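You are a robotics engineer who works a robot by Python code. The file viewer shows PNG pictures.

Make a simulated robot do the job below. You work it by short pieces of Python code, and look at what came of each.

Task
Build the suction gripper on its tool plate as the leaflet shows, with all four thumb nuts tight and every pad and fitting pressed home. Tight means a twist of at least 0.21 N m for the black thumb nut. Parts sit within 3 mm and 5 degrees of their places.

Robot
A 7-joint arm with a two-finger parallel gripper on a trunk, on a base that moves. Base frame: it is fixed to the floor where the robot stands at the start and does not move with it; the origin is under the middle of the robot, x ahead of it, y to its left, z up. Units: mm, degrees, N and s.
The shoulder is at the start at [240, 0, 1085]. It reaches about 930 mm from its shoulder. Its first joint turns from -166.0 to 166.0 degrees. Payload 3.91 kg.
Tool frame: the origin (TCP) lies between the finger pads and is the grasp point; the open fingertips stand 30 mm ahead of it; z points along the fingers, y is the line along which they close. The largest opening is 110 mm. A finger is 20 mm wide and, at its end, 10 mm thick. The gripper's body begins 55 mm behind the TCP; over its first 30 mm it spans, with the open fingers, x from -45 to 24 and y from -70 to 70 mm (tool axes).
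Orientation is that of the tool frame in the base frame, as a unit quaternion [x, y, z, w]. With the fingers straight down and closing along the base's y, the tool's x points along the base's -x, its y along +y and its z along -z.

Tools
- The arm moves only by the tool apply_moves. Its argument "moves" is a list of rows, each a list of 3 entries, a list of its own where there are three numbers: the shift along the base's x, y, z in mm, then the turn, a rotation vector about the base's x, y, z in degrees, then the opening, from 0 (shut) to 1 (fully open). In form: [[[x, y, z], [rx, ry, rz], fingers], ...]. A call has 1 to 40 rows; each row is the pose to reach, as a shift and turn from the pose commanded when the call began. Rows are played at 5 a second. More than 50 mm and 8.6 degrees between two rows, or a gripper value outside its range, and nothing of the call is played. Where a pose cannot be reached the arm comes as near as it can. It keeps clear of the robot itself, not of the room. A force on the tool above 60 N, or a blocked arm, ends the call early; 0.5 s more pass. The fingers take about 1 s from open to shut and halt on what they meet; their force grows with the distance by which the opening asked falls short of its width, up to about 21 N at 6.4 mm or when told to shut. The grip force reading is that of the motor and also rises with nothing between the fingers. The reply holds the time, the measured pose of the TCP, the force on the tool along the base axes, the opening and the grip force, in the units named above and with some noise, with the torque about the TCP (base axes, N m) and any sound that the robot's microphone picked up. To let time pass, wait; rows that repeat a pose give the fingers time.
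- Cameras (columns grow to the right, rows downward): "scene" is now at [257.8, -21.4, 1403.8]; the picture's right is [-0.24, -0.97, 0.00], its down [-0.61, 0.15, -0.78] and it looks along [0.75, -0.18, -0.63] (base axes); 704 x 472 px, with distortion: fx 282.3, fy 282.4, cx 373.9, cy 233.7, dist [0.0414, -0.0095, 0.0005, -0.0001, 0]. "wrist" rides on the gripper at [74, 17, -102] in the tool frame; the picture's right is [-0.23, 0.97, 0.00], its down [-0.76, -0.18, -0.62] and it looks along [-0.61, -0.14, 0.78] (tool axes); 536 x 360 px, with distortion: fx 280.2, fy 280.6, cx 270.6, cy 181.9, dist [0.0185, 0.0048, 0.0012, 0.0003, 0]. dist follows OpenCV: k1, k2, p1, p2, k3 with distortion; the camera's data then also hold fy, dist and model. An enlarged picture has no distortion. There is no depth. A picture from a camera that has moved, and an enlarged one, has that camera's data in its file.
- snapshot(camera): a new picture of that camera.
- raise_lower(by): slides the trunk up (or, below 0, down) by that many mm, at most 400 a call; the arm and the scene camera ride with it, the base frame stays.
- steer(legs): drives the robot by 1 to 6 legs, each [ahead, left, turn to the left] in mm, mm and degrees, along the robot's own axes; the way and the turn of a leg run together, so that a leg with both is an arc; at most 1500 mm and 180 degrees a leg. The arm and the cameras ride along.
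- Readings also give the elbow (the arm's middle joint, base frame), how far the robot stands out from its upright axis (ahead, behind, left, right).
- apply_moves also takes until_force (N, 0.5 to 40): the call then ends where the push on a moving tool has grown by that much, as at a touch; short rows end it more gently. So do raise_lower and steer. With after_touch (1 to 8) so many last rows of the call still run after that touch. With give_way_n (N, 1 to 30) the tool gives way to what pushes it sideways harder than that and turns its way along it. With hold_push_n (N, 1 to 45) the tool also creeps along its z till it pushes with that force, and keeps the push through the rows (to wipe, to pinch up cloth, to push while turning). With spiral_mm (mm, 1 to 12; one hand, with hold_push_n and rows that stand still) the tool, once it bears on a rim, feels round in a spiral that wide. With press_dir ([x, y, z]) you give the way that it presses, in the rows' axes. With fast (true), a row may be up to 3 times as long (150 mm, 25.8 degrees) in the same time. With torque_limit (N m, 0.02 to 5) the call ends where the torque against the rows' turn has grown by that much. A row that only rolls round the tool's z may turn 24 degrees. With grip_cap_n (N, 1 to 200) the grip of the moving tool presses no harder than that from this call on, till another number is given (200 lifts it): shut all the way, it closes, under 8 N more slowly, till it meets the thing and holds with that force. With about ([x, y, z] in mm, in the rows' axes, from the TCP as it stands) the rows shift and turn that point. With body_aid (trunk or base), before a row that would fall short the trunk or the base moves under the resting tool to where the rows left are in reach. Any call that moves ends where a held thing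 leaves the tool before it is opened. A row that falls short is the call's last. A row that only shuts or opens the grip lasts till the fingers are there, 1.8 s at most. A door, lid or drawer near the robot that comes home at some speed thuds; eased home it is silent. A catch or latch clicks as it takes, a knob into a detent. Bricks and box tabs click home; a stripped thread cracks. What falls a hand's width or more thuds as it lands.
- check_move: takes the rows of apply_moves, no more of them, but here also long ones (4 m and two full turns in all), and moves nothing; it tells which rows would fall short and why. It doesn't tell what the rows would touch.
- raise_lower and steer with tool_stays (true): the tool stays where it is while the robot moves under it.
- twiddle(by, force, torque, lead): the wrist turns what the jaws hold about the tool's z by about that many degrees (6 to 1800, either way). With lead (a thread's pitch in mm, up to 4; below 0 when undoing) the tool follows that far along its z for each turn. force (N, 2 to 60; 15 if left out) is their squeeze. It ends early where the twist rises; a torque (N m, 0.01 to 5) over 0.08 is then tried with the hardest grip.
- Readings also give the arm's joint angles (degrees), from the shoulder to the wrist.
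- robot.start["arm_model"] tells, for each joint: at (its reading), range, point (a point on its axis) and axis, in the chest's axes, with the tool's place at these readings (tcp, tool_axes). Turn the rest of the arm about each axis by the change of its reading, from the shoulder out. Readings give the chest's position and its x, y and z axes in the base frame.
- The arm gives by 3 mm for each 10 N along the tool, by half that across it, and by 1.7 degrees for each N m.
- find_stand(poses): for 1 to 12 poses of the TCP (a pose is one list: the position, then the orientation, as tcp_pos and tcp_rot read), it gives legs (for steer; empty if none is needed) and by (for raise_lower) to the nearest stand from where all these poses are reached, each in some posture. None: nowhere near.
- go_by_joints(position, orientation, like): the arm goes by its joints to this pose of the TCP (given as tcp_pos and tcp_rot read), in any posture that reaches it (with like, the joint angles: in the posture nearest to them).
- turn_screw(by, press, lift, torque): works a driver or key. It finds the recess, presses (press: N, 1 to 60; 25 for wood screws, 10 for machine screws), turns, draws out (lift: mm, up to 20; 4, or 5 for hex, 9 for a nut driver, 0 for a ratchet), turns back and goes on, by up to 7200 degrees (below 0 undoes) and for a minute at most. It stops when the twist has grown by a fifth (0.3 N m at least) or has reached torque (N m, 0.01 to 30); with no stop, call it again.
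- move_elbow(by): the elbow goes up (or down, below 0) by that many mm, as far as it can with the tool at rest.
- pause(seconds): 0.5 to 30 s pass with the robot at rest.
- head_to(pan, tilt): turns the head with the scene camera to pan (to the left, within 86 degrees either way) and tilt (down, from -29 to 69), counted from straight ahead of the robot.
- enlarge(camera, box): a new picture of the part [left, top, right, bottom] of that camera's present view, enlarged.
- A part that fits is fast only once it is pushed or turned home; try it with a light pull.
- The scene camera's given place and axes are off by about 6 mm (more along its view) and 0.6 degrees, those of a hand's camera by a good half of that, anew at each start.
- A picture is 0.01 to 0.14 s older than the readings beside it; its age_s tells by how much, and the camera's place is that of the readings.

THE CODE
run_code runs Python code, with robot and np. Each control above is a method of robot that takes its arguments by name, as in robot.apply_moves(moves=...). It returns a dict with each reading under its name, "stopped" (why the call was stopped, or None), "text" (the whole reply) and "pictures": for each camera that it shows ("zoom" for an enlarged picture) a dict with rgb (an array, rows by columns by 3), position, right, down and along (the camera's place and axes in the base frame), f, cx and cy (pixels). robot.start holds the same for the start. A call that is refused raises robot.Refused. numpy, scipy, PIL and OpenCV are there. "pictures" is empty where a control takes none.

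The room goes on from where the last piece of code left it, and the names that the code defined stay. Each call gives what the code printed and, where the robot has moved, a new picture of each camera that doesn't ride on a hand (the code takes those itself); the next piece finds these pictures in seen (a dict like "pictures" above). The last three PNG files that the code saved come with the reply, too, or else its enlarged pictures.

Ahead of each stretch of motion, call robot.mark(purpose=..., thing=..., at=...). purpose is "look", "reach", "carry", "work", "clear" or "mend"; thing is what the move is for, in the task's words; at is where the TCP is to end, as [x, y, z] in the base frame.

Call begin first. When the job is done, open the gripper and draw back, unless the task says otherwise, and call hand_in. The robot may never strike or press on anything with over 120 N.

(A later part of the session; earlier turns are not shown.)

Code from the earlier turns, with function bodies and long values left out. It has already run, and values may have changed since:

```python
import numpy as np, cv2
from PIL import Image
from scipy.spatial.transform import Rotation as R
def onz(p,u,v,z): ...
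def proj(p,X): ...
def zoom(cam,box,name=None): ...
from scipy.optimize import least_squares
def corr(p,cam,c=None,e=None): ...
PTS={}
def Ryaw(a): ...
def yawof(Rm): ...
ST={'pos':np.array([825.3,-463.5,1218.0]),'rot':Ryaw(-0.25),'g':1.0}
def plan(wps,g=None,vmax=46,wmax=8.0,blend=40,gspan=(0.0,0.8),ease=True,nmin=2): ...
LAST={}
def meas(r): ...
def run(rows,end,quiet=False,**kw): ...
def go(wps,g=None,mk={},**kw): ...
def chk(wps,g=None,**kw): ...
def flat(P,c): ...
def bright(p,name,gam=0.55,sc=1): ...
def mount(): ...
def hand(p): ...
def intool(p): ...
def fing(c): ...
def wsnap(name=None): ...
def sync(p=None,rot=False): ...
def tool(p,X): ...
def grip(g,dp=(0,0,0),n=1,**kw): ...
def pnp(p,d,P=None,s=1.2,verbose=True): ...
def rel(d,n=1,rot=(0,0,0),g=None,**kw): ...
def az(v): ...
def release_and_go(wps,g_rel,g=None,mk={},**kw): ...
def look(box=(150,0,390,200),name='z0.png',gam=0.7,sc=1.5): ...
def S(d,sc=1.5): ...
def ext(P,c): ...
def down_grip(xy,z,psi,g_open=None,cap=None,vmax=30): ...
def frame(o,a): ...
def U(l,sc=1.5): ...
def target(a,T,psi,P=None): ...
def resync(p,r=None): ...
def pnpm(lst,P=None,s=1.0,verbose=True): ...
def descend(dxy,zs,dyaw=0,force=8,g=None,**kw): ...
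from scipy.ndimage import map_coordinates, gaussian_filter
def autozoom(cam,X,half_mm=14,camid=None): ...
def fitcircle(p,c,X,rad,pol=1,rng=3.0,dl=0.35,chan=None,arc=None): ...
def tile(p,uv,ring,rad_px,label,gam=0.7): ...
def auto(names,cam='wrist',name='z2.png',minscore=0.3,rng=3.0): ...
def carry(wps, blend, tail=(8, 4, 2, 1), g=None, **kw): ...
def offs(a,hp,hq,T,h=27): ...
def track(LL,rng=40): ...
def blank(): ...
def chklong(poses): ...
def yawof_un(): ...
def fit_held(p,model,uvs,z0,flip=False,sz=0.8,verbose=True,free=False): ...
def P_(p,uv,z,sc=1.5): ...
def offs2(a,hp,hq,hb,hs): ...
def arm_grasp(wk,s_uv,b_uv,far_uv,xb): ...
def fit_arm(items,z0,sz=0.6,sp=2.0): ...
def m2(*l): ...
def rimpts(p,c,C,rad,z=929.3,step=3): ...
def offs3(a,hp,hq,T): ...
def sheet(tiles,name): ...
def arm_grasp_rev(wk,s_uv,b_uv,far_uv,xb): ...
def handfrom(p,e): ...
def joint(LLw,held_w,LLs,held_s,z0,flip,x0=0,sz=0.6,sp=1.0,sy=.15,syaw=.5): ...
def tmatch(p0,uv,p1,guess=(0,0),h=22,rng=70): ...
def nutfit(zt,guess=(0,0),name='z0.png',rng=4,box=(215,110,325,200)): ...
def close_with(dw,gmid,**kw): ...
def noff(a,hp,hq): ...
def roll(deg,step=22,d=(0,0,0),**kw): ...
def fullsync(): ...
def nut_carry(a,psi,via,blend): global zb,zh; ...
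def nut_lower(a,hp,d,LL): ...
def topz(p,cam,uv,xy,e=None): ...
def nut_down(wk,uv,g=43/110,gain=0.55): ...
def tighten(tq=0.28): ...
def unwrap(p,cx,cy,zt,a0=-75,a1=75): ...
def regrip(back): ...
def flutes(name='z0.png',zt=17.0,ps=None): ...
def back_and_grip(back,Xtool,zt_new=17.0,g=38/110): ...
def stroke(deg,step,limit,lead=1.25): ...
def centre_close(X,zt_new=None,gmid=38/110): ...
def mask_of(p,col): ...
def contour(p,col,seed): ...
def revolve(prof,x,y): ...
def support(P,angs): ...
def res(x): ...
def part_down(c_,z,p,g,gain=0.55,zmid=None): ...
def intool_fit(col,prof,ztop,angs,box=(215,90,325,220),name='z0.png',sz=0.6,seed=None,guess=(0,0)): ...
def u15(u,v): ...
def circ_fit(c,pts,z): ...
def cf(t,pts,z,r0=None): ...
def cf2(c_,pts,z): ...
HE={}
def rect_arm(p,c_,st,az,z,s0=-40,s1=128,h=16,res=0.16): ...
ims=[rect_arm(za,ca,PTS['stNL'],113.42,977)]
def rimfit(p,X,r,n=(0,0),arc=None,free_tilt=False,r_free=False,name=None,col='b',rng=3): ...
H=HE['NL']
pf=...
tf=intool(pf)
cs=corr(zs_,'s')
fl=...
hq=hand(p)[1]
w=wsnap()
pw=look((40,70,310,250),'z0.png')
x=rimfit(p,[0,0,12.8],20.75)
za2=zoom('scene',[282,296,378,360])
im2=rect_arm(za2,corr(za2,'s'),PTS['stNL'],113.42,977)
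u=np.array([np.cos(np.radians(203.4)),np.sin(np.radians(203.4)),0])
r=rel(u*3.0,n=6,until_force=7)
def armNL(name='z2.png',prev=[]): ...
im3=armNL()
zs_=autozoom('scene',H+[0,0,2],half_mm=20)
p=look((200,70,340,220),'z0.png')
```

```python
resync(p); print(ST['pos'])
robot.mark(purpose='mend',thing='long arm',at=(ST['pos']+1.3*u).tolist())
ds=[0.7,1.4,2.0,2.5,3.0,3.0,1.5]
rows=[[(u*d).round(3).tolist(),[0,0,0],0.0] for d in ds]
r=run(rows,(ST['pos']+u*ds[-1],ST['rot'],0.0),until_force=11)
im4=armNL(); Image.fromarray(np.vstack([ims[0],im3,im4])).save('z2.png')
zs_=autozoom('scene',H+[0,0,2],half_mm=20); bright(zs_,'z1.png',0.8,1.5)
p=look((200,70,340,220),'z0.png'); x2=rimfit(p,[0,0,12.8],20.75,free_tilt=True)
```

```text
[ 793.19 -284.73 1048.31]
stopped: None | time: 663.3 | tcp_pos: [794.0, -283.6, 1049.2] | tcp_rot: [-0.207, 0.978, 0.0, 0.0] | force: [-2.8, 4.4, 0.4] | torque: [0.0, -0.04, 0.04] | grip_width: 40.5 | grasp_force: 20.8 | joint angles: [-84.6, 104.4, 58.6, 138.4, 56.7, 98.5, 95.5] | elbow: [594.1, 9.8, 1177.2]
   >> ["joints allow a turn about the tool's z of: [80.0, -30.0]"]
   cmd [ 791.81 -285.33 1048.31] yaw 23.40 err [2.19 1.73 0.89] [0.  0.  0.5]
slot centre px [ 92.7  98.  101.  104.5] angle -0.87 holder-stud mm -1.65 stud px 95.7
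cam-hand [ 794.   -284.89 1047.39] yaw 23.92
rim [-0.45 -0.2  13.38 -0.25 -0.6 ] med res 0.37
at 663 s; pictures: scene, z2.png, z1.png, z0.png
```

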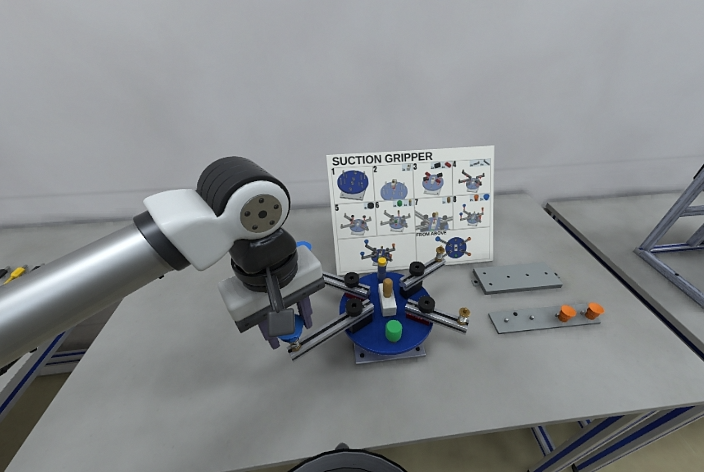

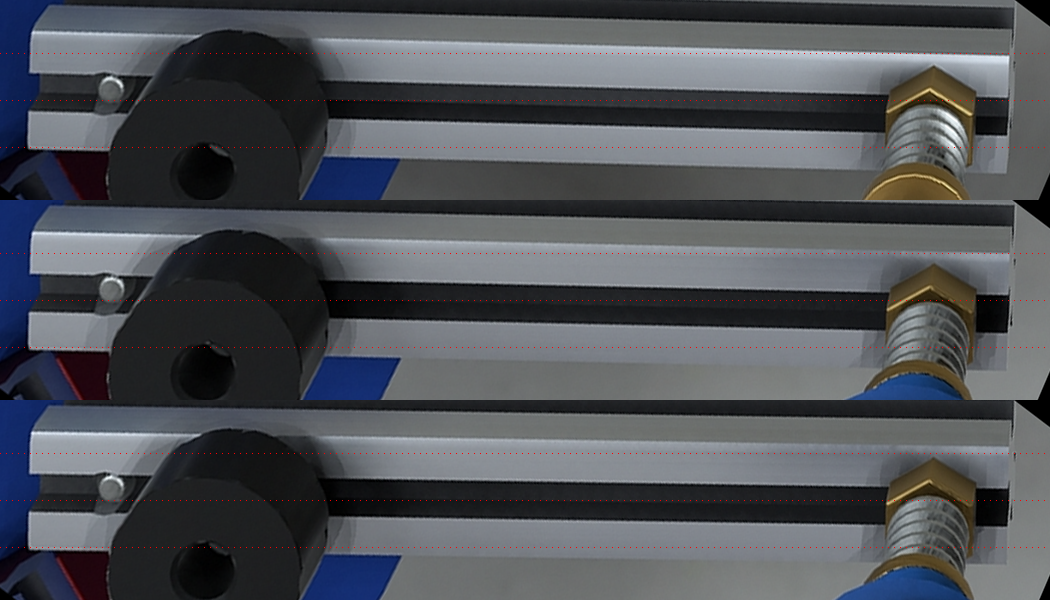

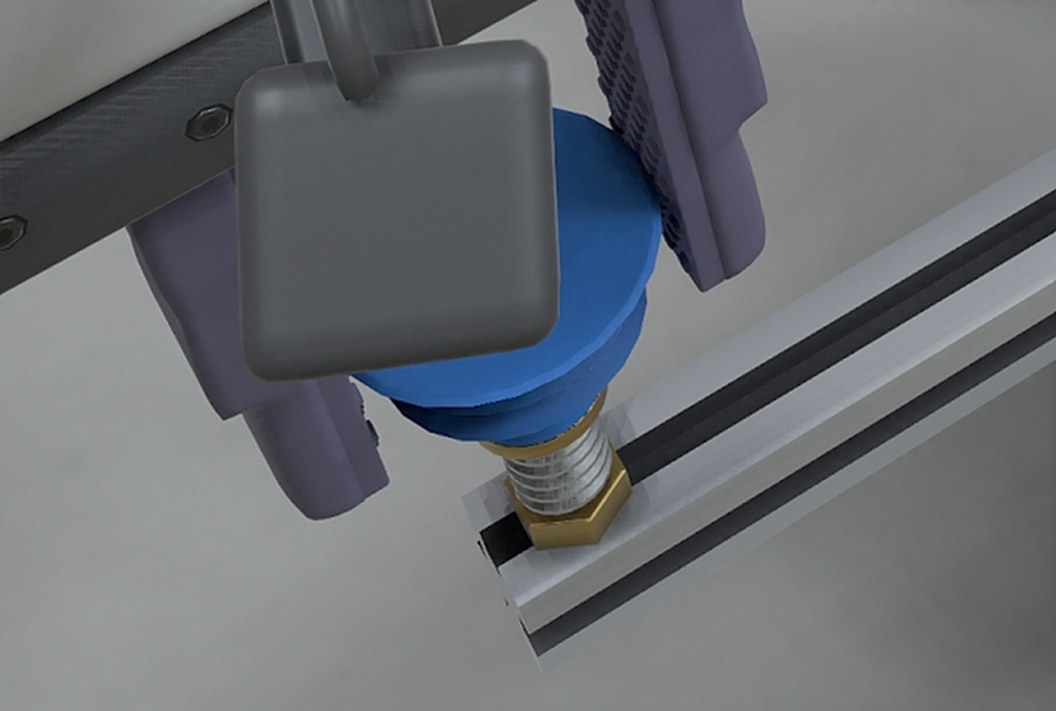

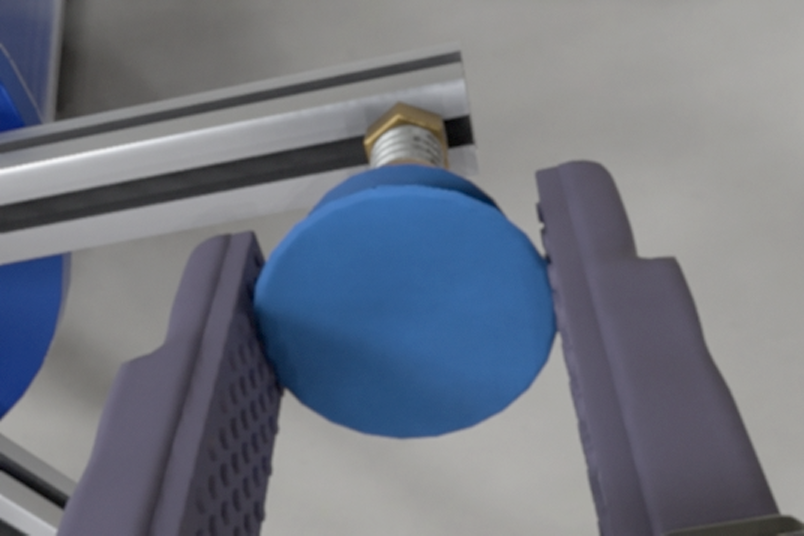

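```python
robot.mark(purpose='clear',thing='blue pad',at=[H[0],H[1],1080])
r=grip(54/110)
resync(wsnap()); P0=ST['pos'].copy()
B=np.array([798.1,-838.0,884.])
robot.mark(purpose='reach',thing='orange pad',at=[B[0],B[1],897])
wps=[((P0[0],P0[1],1088),23.4),((797,-660,1058),23.4),((B[0],B[1],1000),23.4),((B[0],B[1],897),23.4)]
r=carry(wps,blend=[16,60,45],tail=(8,4,2,1),g=42/110,gspan=(0.5,0.6))
p=zoom('wrist',[215,95,325,225])
x=rimfit(p,[0,0,12.5],13.95,name='z0.png',rng=4,col='o'); x2=rimfit(p,x[:3],13.95,free_tilt=True,col='o'); print(hand(p)[0])
im5=armNL(); zs_=autozoom('scene',H+[0,0,8],half_mm=20); bright(zs_,'z1.png',0.8,1.5)
```

```text
stopped: None | time: 664.4 | tcp_pos: [794.0, -283.4, 1049.2] | tcp_rot: [-0.207, 0.978, -0.001, 0.001] | force: [0.7, -0.5, 1.3] | torque: [0.01, -0.01, 0.02] | grip_width: 54.5 | grasp_force: 0.0 | joint angles: [-84.7, 104.3, 58.5, 138.4, 56.7, 98.5, 95.6] | elbow: [593.1, 7.1, 1183.2]
   >> ['mean force: [-0.37, 0.23, 0.02]', "joints allow a turn about the tool's z of: [80.0, -30.0]"]
   cmd [ 791.81 -285.33 1048.31] yaw 23.40 err [2.19 1.93 0.89] [-0.09 -0.14  0.5 ]
stopped: None | time: 668.9 | tcp_pos: [796.4, -840.8, 896.5] | tcp_rot: [-0.207, 0.978, -0.001, -0.002] | force: [0.1, 0.3, 1.5] | torque: [-0.01, -0.01, 0.01] | grip_width: 41.8 | grasp_force: 0.0 | joint angles: [19.5, 100.5, 97.1, 86.0, 78.9, 83.6, 51.7] | elbow: [853.4, -482.3, 1133.5]
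   >> ["joints allow a turn about the tool's z of: [120.0, -230.0]"]
   cmd [ 798.1 -838.   897. ] yaw 23.40 err [-1.7 -2.8 -0.5] [-0.16  0.2   0.5 ]
rim [-2.19  1.72 12.24  0.    0.  ] med res 0.24
rim [-2.19  1.71 12.26 -0.51 -0.17] med res 0.2
[ 797.29 -841.23  895.34]
slot centre px [108.7  99.6 102.8 106.5] angle 0.16 holder-stud mm 0.3 stud px 105.0
at 669 s; pictures: scene, z0.png, z1.png
```

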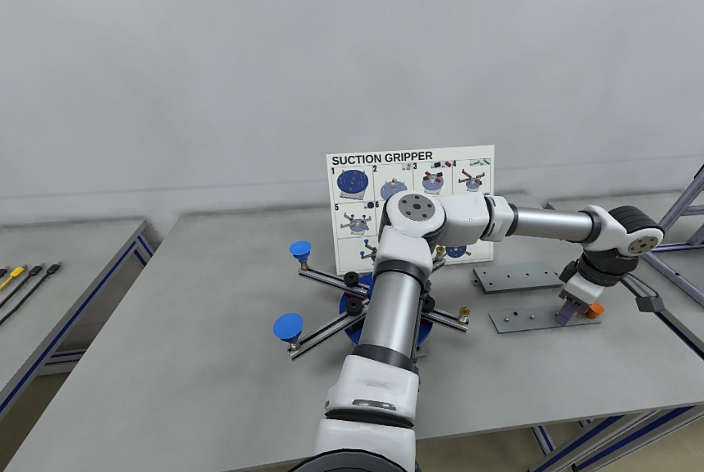

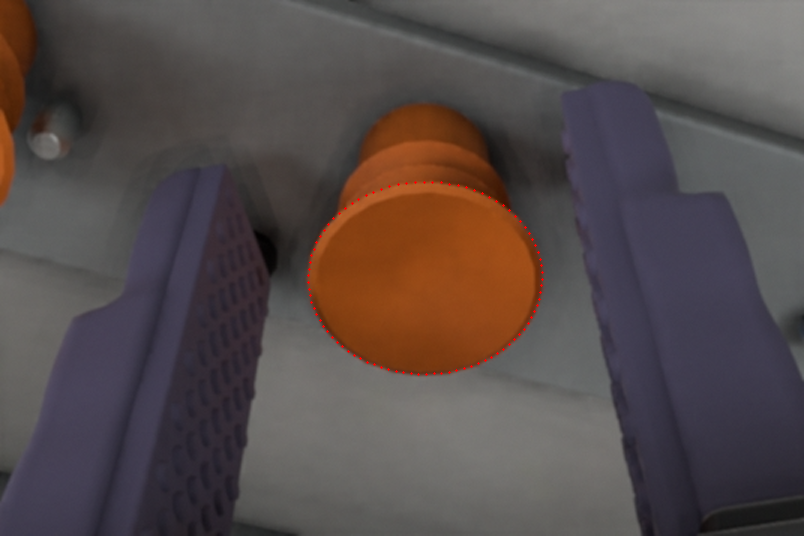

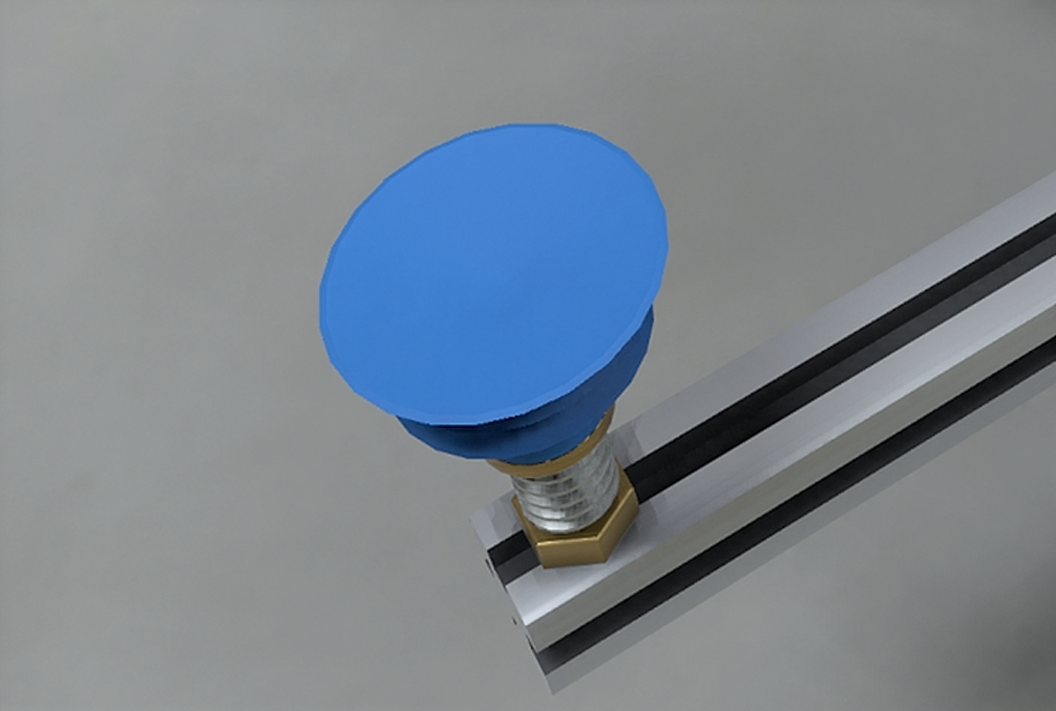

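```python
t=intool(p); print('base',*cf(t,[(361,152),(370,128),(395,109),(425,103),(455,110),(478,129),(488,155)],42.2))
resync(p)
r=grip(33/110,dp=ST['rot'].apply([-1.5,1.35,0]))
p=zoom('wrist',[215,95,325,225])
x=rimfit(p,[0,0,12.5],13.95,name='z0.png',col='o'); print(hand(p)[0])
```

```text
base [-2.45  1.77  8.95] 0.09958715934736873
stopped: None | time: 669.7 | tcp_pos: [798.6, -837.2, 897.0] | tcp_rot: [-0.207, 0.978, -0.001, -0.002] | force: [0.4, 0.0, -0.2] | torque: [-0.03, -0.03, 0.03] | grip_width: 32.7 | grasp_force: 0.1 | joint angles: [19.0, 100.6, 97.0, 86.5, 78.8, 83.6, 51.6] | elbow: [855.4, -480.8, 1132.2]
   >> ["joints allow a turn about the tool's z of: [120.0, -230.0]"]
   cmd [ 797.68 -839.18  895.92] yaw 23.40 err [0.92 1.98 1.08] [-0.16  0.2   0.5 ]
rim [-0.49 -0.34 12.9   0.    0.  ] med res 0.28
[ 797.53 -837.65  896.24]
at 670 s; pictures: scene, z0.png
```

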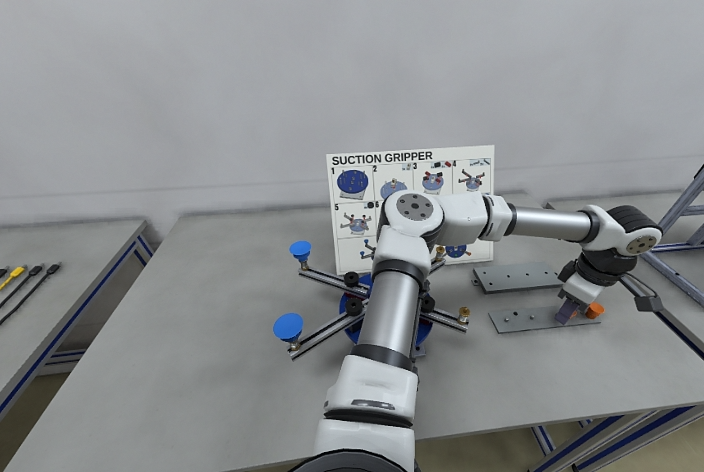

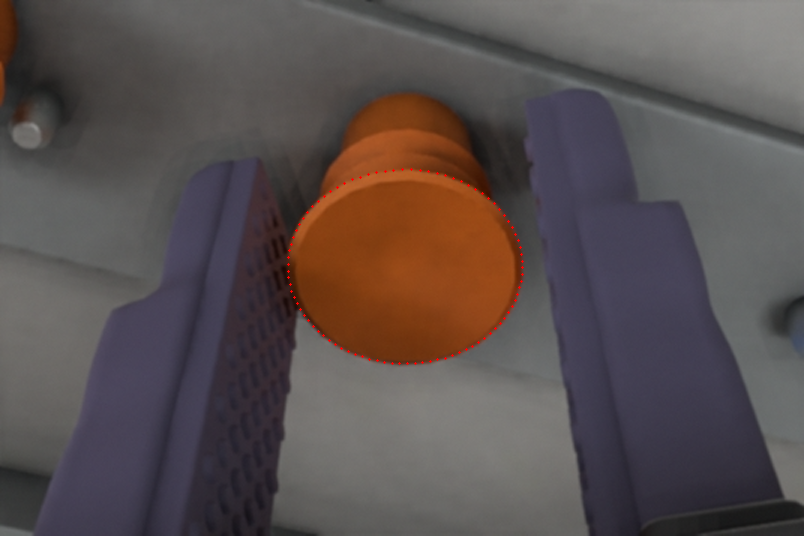

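```python
r=grip(0.0)
p=zoom('wrist',[215,95,325,225])
x=rimfit(p,[0,0,12.9],13.95,name='z2.png',col='o'); x2=rimfit(p,x[:3],13.95,free_tilt=True,col='o')
assert 25<r['grip_width']<29 and abs(x2[3])<2.5 and abs(x2[4])<3
resync(p); P0=ST['pos'].copy(); H=HE['FR']; ST['psi']=23.4
wps=[(P0+[0,0,110],23.4),((870,-690,1090),10),((H[0],H[1],1090),0),((H[0],H[1],1075),0)]
rr=chklong(wps)
if 'every row' in rr['text']:
    robot.mark(purpose='carry',thing='orange pad',at=[H[0],H[1],1047.5])
    r=carry(wps,blend=[60,40,4],tail=(5,3,1.5))
    p=zoom('wrist',[215,80,325,210])
    x=rimfit(p,[0,0,12.9],13.95,name='z2.png',col='o'); x2=rimfit(p,x[:3],13.95,free_tilt=True,col='o')
    pf=look((245,90,305,135),'z0.png')
    zs_=autozoom('scene',H+[0,0,22],half_mm=20); bright(zs_,'z1.png',0.8,1.5)
```

```text
stopped: None | time: 670.5 | tcp_pos: [798.6, -837.2, 896.9] | tcp_rot: [-0.207, 0.978, -0.001, -0.002] | force: [-0.1, -0.3, 0.4] | torque: [0.0, -0.01, -0.01] | grip_width: 26.5 | grasp_force: 21.1 | joint angles: [19.0, 100.6, 97.0, 86.5, 78.8, 83.6, 51.6] | elbow: [855.4, -480.8, 1132.2]
   >> ['mean force: [-0.37, 0.26, -0.28]', "joints allow a turn about the tool's z of: [120.0, -230.0]"]
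   cmd [ 797.68 -839.18  895.92] yaw 23.40 err [0.92 1.98 0.98] [-0.16  0.2   0.5 ]
rim [-0.45 -0.18 12.73  0.    0.  ] med res 0.29
rim [-0.6  -0.22 12.98 -0.5  -0.39] med res 0.33
every row is in reach
stopped: None | time: 673.7 | tcp_pos: [923.5, -581.7, 1074.8] | tcp_rot: [-0.005, 1.0, 0.001, 0.0] | force: [0.0, 0.4, -0.4] | torque: [0.02, 0.0, -0.04] | grip_width: 26.5 | grasp_force: 20.7 | joint angles: [-21.6, 107.2, 72.6, 101.6, 69.2, 102.7, 94.2] | elbow: [861.4, -235.9, 1183.1]
   >> ["joints allow a turn about the tool's z of: [80.0, -270.0]"]
   cmd [ 921.01 -582.94 1075.  ] yaw -0.00 err [ 2.49  1.24 -0.2 ] [0.11 0.   0.57]
rim [-0.84 -0.34 13.34  0.    0.  ] med res 0.46
rim [-2.36 -0.71 15.69 -0.56 -2.4 ] med res 0.44
cam-hand [ 922.98 -582.39 1073.8 ] yaw 0.62
at 674 s; pictures: scene, z2.png, z0.png, z1.png
```

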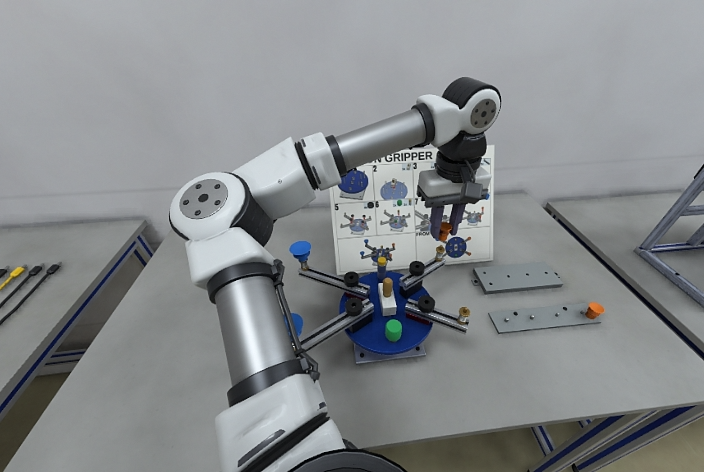

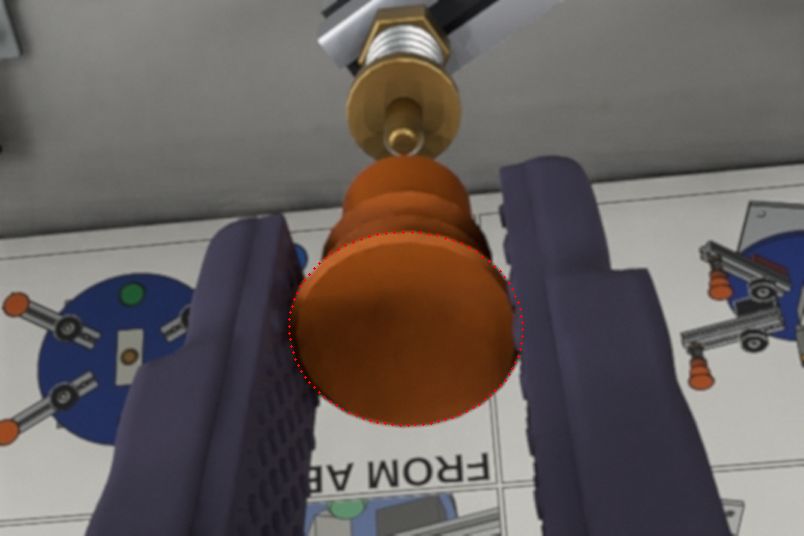

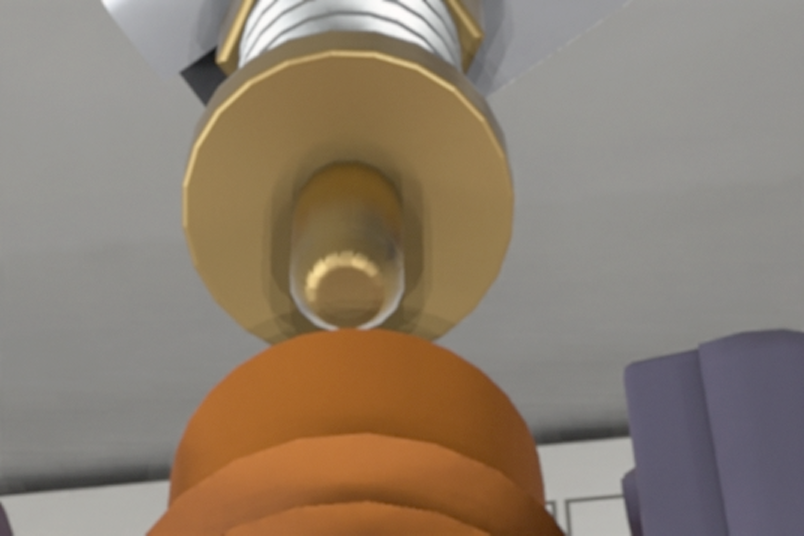

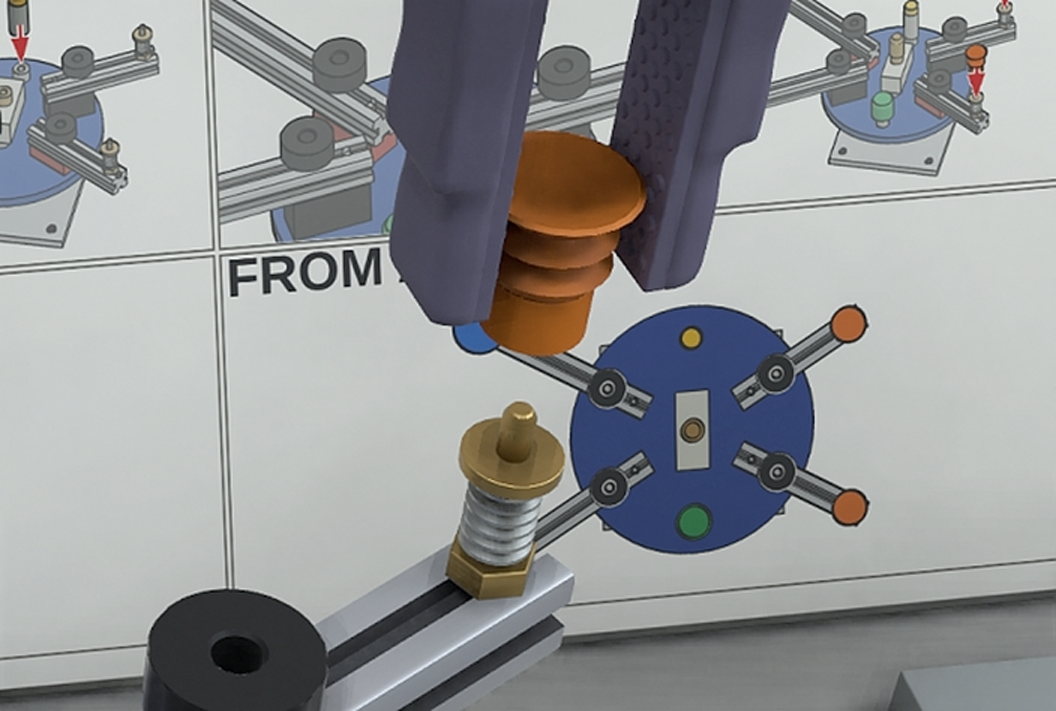

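```python
def rel_solve(pf,flw,basew,zs_,fls,bases,zf,zb_tool=42.8):
    tf=intool(pf); cs=corr(zs_,'s'); hp,hq=hand(pf); hq=R.concatenate([hq,R.from_quat(LAST['r']['tcp_rot'])]).mean()
    hz=(hp[2]+LAST['r']['tcp_pos'][2])/2; D0=hz-zb_tool-zf
    b=cf(tf,basew,zb_tool,8.95)[0]; F=cf(cs,fls,zf,8.9)[0]
    for d in (-1,0,1):
        D=D0+d; f=cf(tf,flw,zb_tool+D)[0]
        w=hq.apply([f[0]-b[0],f[1]-b[1],D])[:2]
        s=F-cf(cs,bases,zf+D,8.95)[0] if bases else None
        print('D %.1f'%D,'wrist',w,'r %.2f'%f[2],'scene',s)
    print('base in tool',b,'flange scene',F)
rel_solve(pf,[(184,200),(195,150),(225,103),(268,68),(320,53),(375,54),(425,70),(470,105),(500,150),(513,200),(507,250),(485,295),(450,330),(250,335),(215,298),(192,250)],
 [(170,500),(182,440),(215,385),(265,350),(320,330),(370,328),(420,338),(480,372),(525,425),(543,490)],
 zs_,[(459,450),(468,431),(490,420),(545,428),(561,445),(563,460),(550,479),(520,487),(490,484),(467,470)],[(481,322),(490,340),(512,352),(540,356),(568,350),(584,334)],1004.8)
```

```text
D 25.7 wrist [-3.25  0.18] r 8.84 scene [ 6.91 -3.21]
D 26.7 wrist [-2.81  0.08] r 8.89 scene [ 7.97 -3.85]
D 27.7 wrist [-2.38 -0.02] r 8.94 scene [ 9.02 -4.48]
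base in tool [-0.82 -0.28] flange scene [ 920.63 -582.66]
at 674 s; pictures: none, as the robot has not moved
```

```python
def cf(t,pts,z,r0=None):
    P=np.array([onz(t,*u15(*q),z) for q in pts])[:,:2]
    A=np.c_[2*P,np.ones(len(P))]; k=np.linalg.lstsq(A,(P**2).sum(1),rcond=None)[0]; c0=k[:2]; rr=np.sqrt(k[2]+c0@c0)
    if r0: s=least_squares(lambda x:np.linalg.norm(P-x,axis=1)-r0,c0)
    else: s=least_squares(lambda x:np.linalg.norm(P-x[:2],axis=1)-x[2],[*c0,rr])
    return s.x,np.abs(s.fun).max()
rel_solve(pf,[(184,200),(195,150),(225,103),(268,68),(320,53),(375,54),(425,70),(470,105),(500,150),(513,200),(507,250),(485,295),(450,330),(250,335),(215,298),(192,250)],
 [(170,500),(182,440),(215,385),(265,350),(320,330),(370,328),(420,338),(480,372),(525,425),(543,490)],
 zs_,[(459,450),(468,431),(490,420),(545,428),(561,445),(563,460),(550,479),(520,487),(490,484),(467,470)],[(481,322),(490,340),(512,352),(540,356),(568,350),(584,334)],1004.8)
```

```text
D 25.7 wrist [-3.25  0.18] r 8.84 scene [-4.58  1.6 ]
D 26.7 wrist [-2.81  0.08] r 8.89 scene [-3.56  0.97]
D 27.7 wrist [-2.38 -0.02] r 8.94 scene [-2.53  0.35]
base in tool [-0.82 -0.28] flange scene [ 920.63 -582.66]
at 674 s; pictures: none, as the robot has not moved
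```

```python
robot.mark(purpose='carry',thing='orange pad',at=[H[0],H[1],1060])
dxy=np.array([-1.4,0.05]); z0=ST['pos'][2]
rows=[[[*dxy.tolist(),float(z-z0)],[0,0,0],0.0] for z in (1071,1066,1062,1060.5)]
r=run(rows,(ST['pos']+np.array(rows[-1][0]),ST['rot'],0.0))
pf=look((245,95,305,140),'z0.png')
zs_=autozoom('scene',H+[0,0,15],half_mm=20); bright(zs_,'z1.png',0.8,1.5)
```

```text
stopped: None | time: 674.8 | tcp_pos: [921.1, -583.2, 1060.6] | tcp_rot: [-0.006, 1.0, 0.001, 0.0] | force: [-0.3, 0.1, -0.1] | torque: [0.01, -0.01, 0.0] | grip_width: 26.5 | grasp_force: 21.0 | joint angles: [-21.9, 106.1, 73.6, 103.2, 70.2, 101.5, 93.5] | elbow: [863.1, -236.9, 1182.2]
   >> ["joints allow a turn about the tool's z of: [80.0, -270.0]"]
   cmd [ 919.61 -582.89 1060.5 ] yaw -0.00 err [ 1.49 -0.31  0.1 ] [0.11 0.   0.69]
cam-hand [ 921.94 -583.09 1060.22] yaw 0.67
at 675 s; pictures: scene, z0.png, z1.png
```

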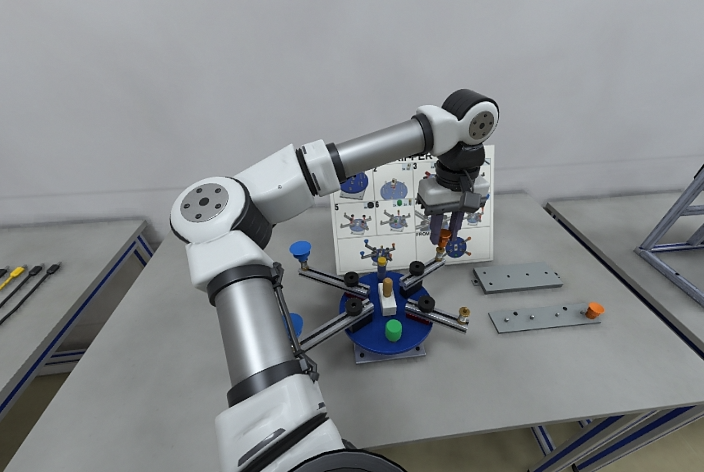

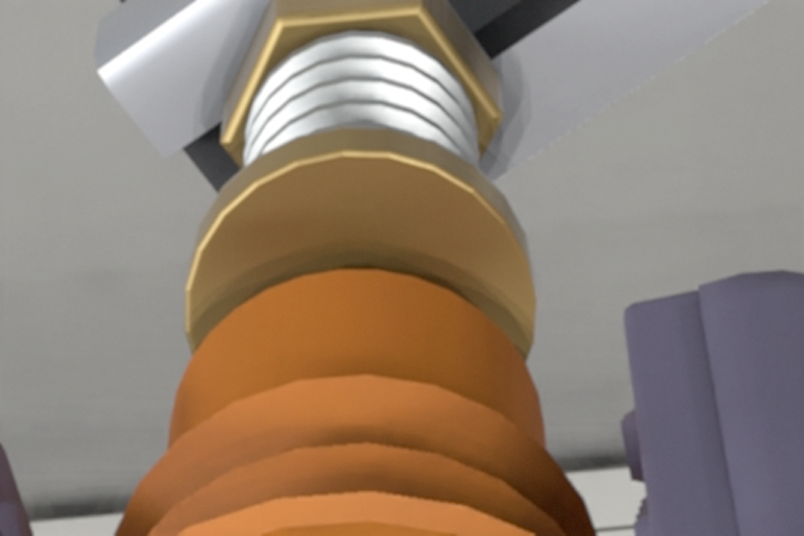

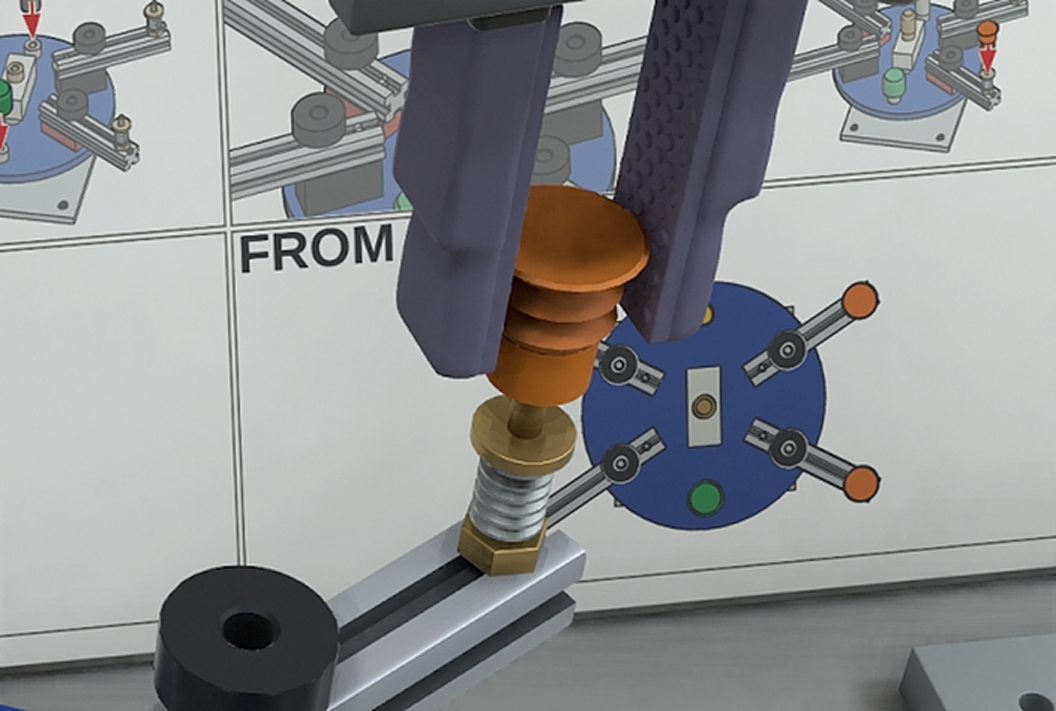

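```python
rel_solve(pf,[(188,335),(188,292),(200,248),(225,208),(260,180),(300,161),(345,152),(390,154),(435,168),(475,192),(505,225),(528,270),(536,320)],
 [(170,441),(182,381),(215,326),(265,291),(320,271),(370,268),(420,279),(480,313),(525,366),(543,431)],
 zs_,[(470,426),(479,407),(495,397),(562,408),(573,422),(575,436),(561,455),(531,463),(501,460),(478,446)],[(487,374),(496,390),(518,402),(545,405),(572,400),(589,384)],1004.8)
```

```text
D 11.8 wrist [-0.55  0.28] r 8.87 scene [-1.55  1.36]
D 12.8 wrist [-0.06  0.17] r 8.93 scene [-0.57  0.75]
D 13.8 wrist [0.44 0.06] r 8.98 scene [0.41 0.15]
base in tool [-0.8  -0.27] flange scene [ 920.86 -582.7 ]
at 675 s; pictures: none, as the robot has not moved
```

```python
robot.mark(purpose='work',thing='orange pad',at=[H[0],H[1],1047.5])
r=descend((0.25,0.05),[1058,1056,1054,1052,1050,1048,1046,1044,1042,1040,1038,1036.5],force=10)
p=look((215,80,325,210),'z0.png')
x=rimfit(p,[-.5,0,12.9],13.95,col='o')
zs_=autozoom('scene',H+[0,0,8],half_mm=20); bright(zs_,'z1.png',0.8,1.5)
zo2=zoom('scene',[566,292,616,326]); bright(zo2,'z2.png',0.8,1.5)
```

```text
stopped: stopped in row 10: the force on the tool changed by as much as was asked; the commanded pose now lies on the row's line, as far along as the tool got | time: 677.3 | tcp_pos: [921.5, -582.3, 1047.6] | tcp_rot: [-0.006, 1.0, 0.002, 0.0] | force: [0.8, -0.7, 0.7] | torque: [0.05, 0.02, -0.01] | grip_width: 26.5 | grasp_force: 21.3 | joint angles: [-22.0, 105.2, 74.6, 104.2, 71.2, 100.6, 93.2] | elbow: [864.1, -236.6, 1177.1]
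   >> ["joints allow a turn about the tool's z of: [80.0, -270.0]", 'heard: snap', "stopped in row 10: the force on the tool changed by as much as was asked; the commanded pose now lies on the row's line, as far along as the tool got"]
   cmd [ 919.86 -582.84 1036.5 ] yaw -0.00 err [ 1.64  0.54 11.1 ] [0.23 0.   0.69]
cam-hand [ 920.99 -583.3  1047.02] yaw 0.66
rim [-0.97 -0.38 13.51  0.    0.  ] med res 0.47
at 677 s; pictures: scene, z0.png, z1.png, z2.png
```

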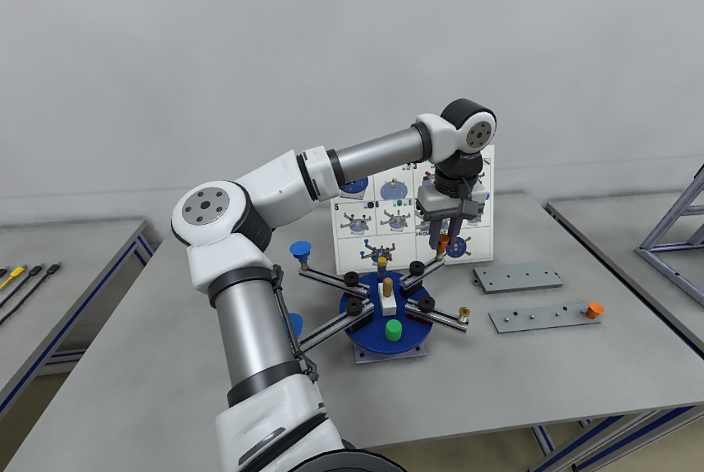

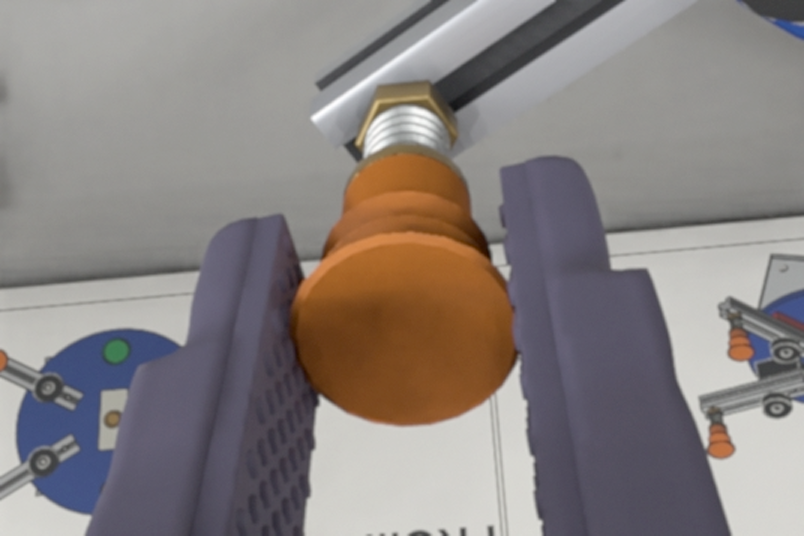

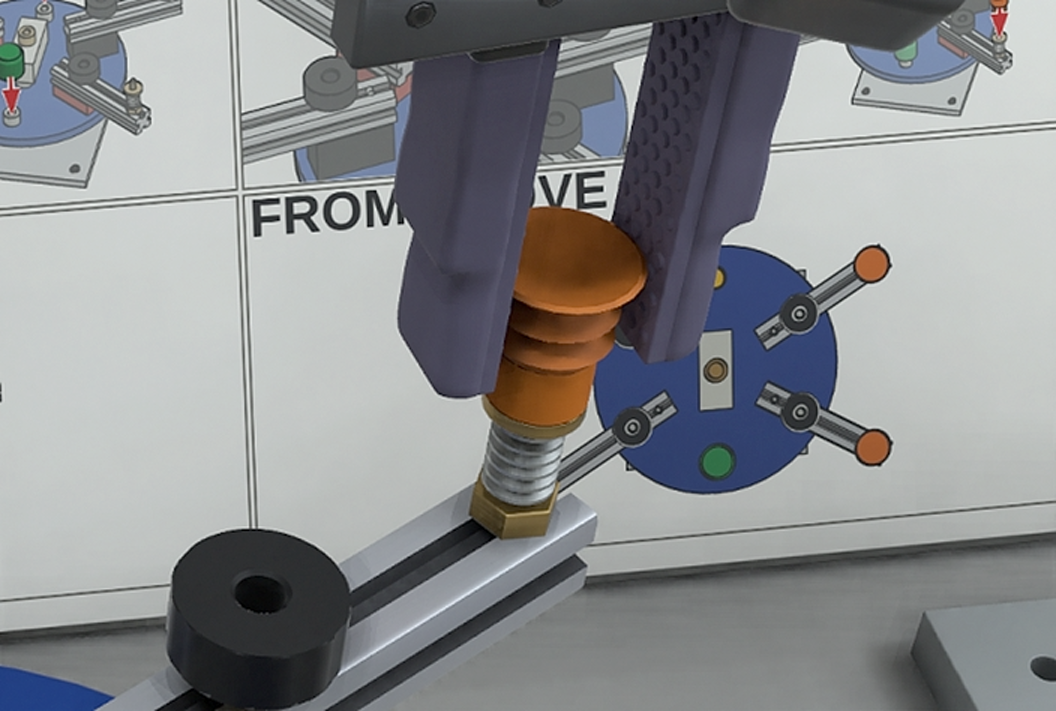

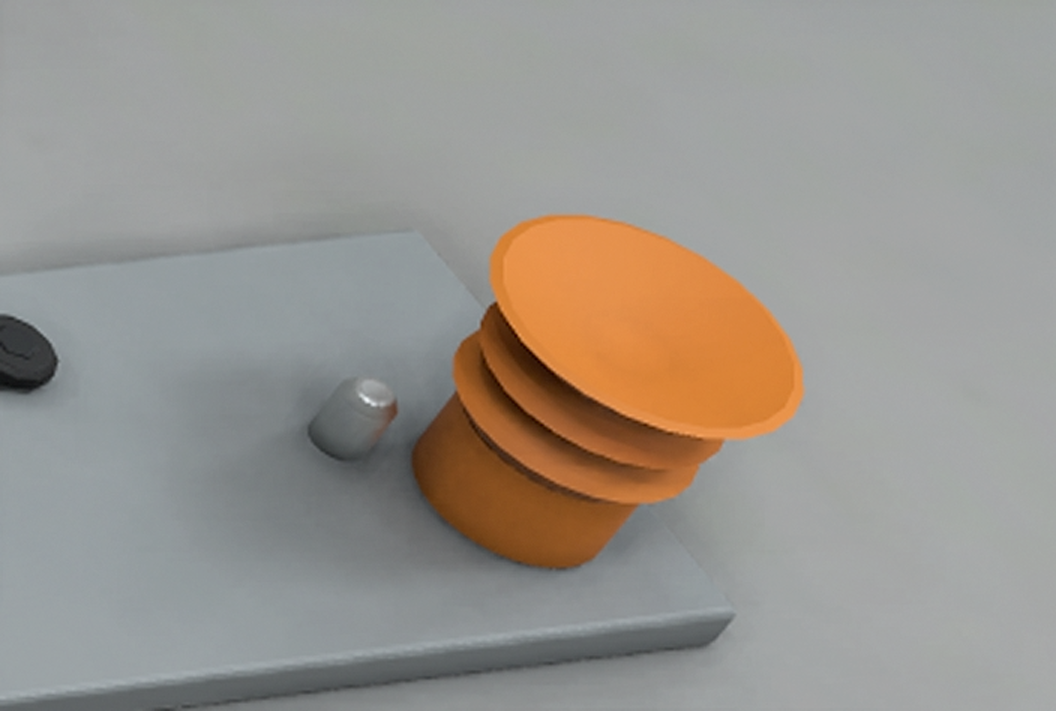

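```python
robot.mark(purpose='clear',thing='orange pad',at=[H[0],H[1],1078])
r=grip(41/110)
resync(wsnap()); P0=ST['pos'].copy()
B=np.array([790.6,-899.5,884.])
robot.mark(purpose='reach',thing='orange pad',at=[B[0],B[1],898.5])
wps=[((P0[0],P0[1],1092),0),((880,-682,1075),3),((B[0],B[1],990),10),((B[0],B[1],898.5),10)]
r=carry(wps,blend=[18,50,45],tail=(8,4,2,1))
p=zoom('wrist',[215,95,325,225])
x=rimfit(p,[0,0,14],13.95,name='z0.png',rng=4,col='o'); x2=rimfit(p,x[:3],13.95,free_tilt=True,col='o'); print(hand(p)[0])
```

```text
stopped: None | time: 678.1 | tcp_pos: [920.1, -583.0, 1048.3] | tcp_rot: [-0.006, 1.0, 0.002, 0.0] | force: [-0.4, 0.8, 0.5] | torque: [0.0, 0.02, -0.04] | grip_width: 41.3 | grasp_force: 0.0 | joint angles: [-22.1, 105.2, 74.6, 104.4, 71.1, 100.6, 93.0] | elbow: [863.4, -234.5, 1176.9]
   >> ['mean force: [0.34, -0.13, 0.36]', "joints allow a turn about the tool's z of: [80.0, -270.0]"]
   cmd [ 919.86 -582.84 1047.6 ] yaw -0.00 err [ 0.24 -0.16  0.7 ] [0.23 0.   0.69]
stopped: None | time: 681.5 | tcp_pos: [789.9, -899.0, 897.0] | tcp_rot: [-0.091, 0.996, 0.001, -0.001] | force: [-0.5, 1.1, 0.4] | torque: [0.01, -0.01, 0.01] | grip_width: 41.3 | grasp_force: 0.0 | joint angles: [29.7, 97.6, 95.8, 71.4, 80.8, 87.0, 68.9] | elbow: [824.1, -537.0, 1115.5]
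   >> ["joints allow a turn about the tool's z of: [100.0, -250.0]"]
   cmd [ 790.6 -899.5  898.5] yaw 10.00 err [-0.7  0.5 -1.5] [0.1  0.12 0.44]
rim [-0.46  0.56 13.84  0.    0.  ] med res 0.27
rim [-0.54  0.54 13.96 -0.28 -0.24] med res 0.24
[ 791.32 -900.31  897.5 ]
at 682 s; pictures: scene, z0.png
```

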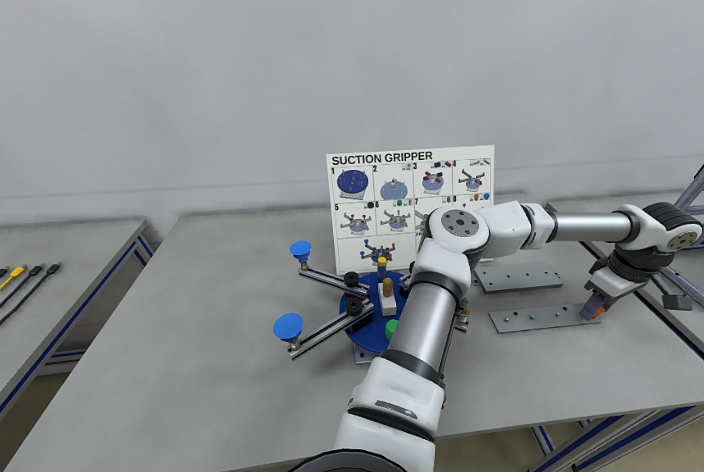

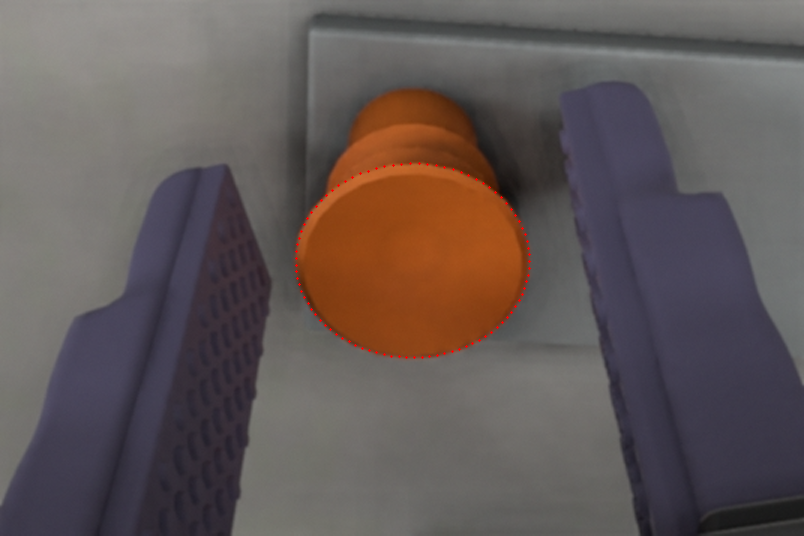

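```python
resync(p)
r=close_with(ST['rot'].apply([-0.3,0.55,0]),32/110)
p=zoom('wrist',[215,95,325,225])
x=rimfit(p,[0,0,13.9],13.95,name='z2.png',col='o'); x2=rimfit(p,x[:3],13.95,free_tilt=True,col='o')
assert 25<r['grip_width']<29 and abs(x2[3])<2.5 and abs(x2[4])<3
resync(p); P0=ST['pos'].copy(); H=HE['NR']; ST['psi']=10
wps=[(P0+[0,0,110],10),((785,-680,1077),-4),((H[0],H[1],1077),-10),((H[0],H[1],1061),-10)]
rr=chklong(wps)
if 'every row' in rr['text']:
    robot.mark(purpose='carry',thing='orange pad',at=[H[0],H[1],1035])
    r=carry(wps,blend=[60,40,4],tail=(5,3,1.5))
    p=zoom('wrist',[215,80,325,210])
    x=rimfit(p,[0,0,13.9],13.95,name='z2.png',col='o')
    pf=look((245,90,305,135),'z0.png')
    zs_=autozoom('scene',H+[0,0,22],half_mm=20); bright(zs_,'z1.png',0.8,1.5)
```

```text
stopped: None | time: 682.7 | tcp_pos: [790.0, -898.6, 897.1] | tcp_rot: [-0.092, 0.996, 0.001, -0.001] | force: [1.2, -0.2, 0.0] | torque: [0.03, -0.01, 0.01] | grip_width: 25.8 | grasp_force: 20.8 | joint angles: [29.6, 97.6, 95.7, 71.5, 80.8, 87.0, 68.8] | elbow: [822.8, -540.4, 1115.8]
   >> ["joints allow a turn about the tool's z of: [100.0, -250.0]"]
   cmd [ 790.81 -899.06  897.25] yaw 10.00 err [-0.81  0.46 -0.15] [0.1  0.12 0.55]
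rim [-0.25 -0.16 13.65  0.    0.  ] med res 0.4
rim [-0.71 -0.27 14.37 -0.2  -0.79] med res 0.48
every row is in reach
stopped: None | time: 686.1 | tcp_pos: [781.2, -566.5, 1061.8] | tcp_rot: [0.085, 0.996, -0.002, -0.002] | force: [0.1, 0.0, 0.3] | torque: [-0.03, -0.02, -0.01] | grip_width: 25.8 | grasp_force: 21.1 | joint angles: [-23.2, 103.9, 63.5, 125.1, 62.7, 102.2, 81.3] | elbow: [861.1, -222.4, 1173.2]
   >> ["joints allow a turn about the tool's z of: [90.0, -260.0]"]
   cmd [ 781.21 -566.32 1061.  ] yaw -10.00 err [-0.01 -0.18  0.8 ] [-0.21  0.25  0.24]
rim [-0.32 -0.22 13.69  0.    0.  ] med res 0.54
cam-hand [ 782.04 -566.4  1062.22] yaw -9.70
at 686 s; pictures: scene, z2.png, z0.png, z1.png
```

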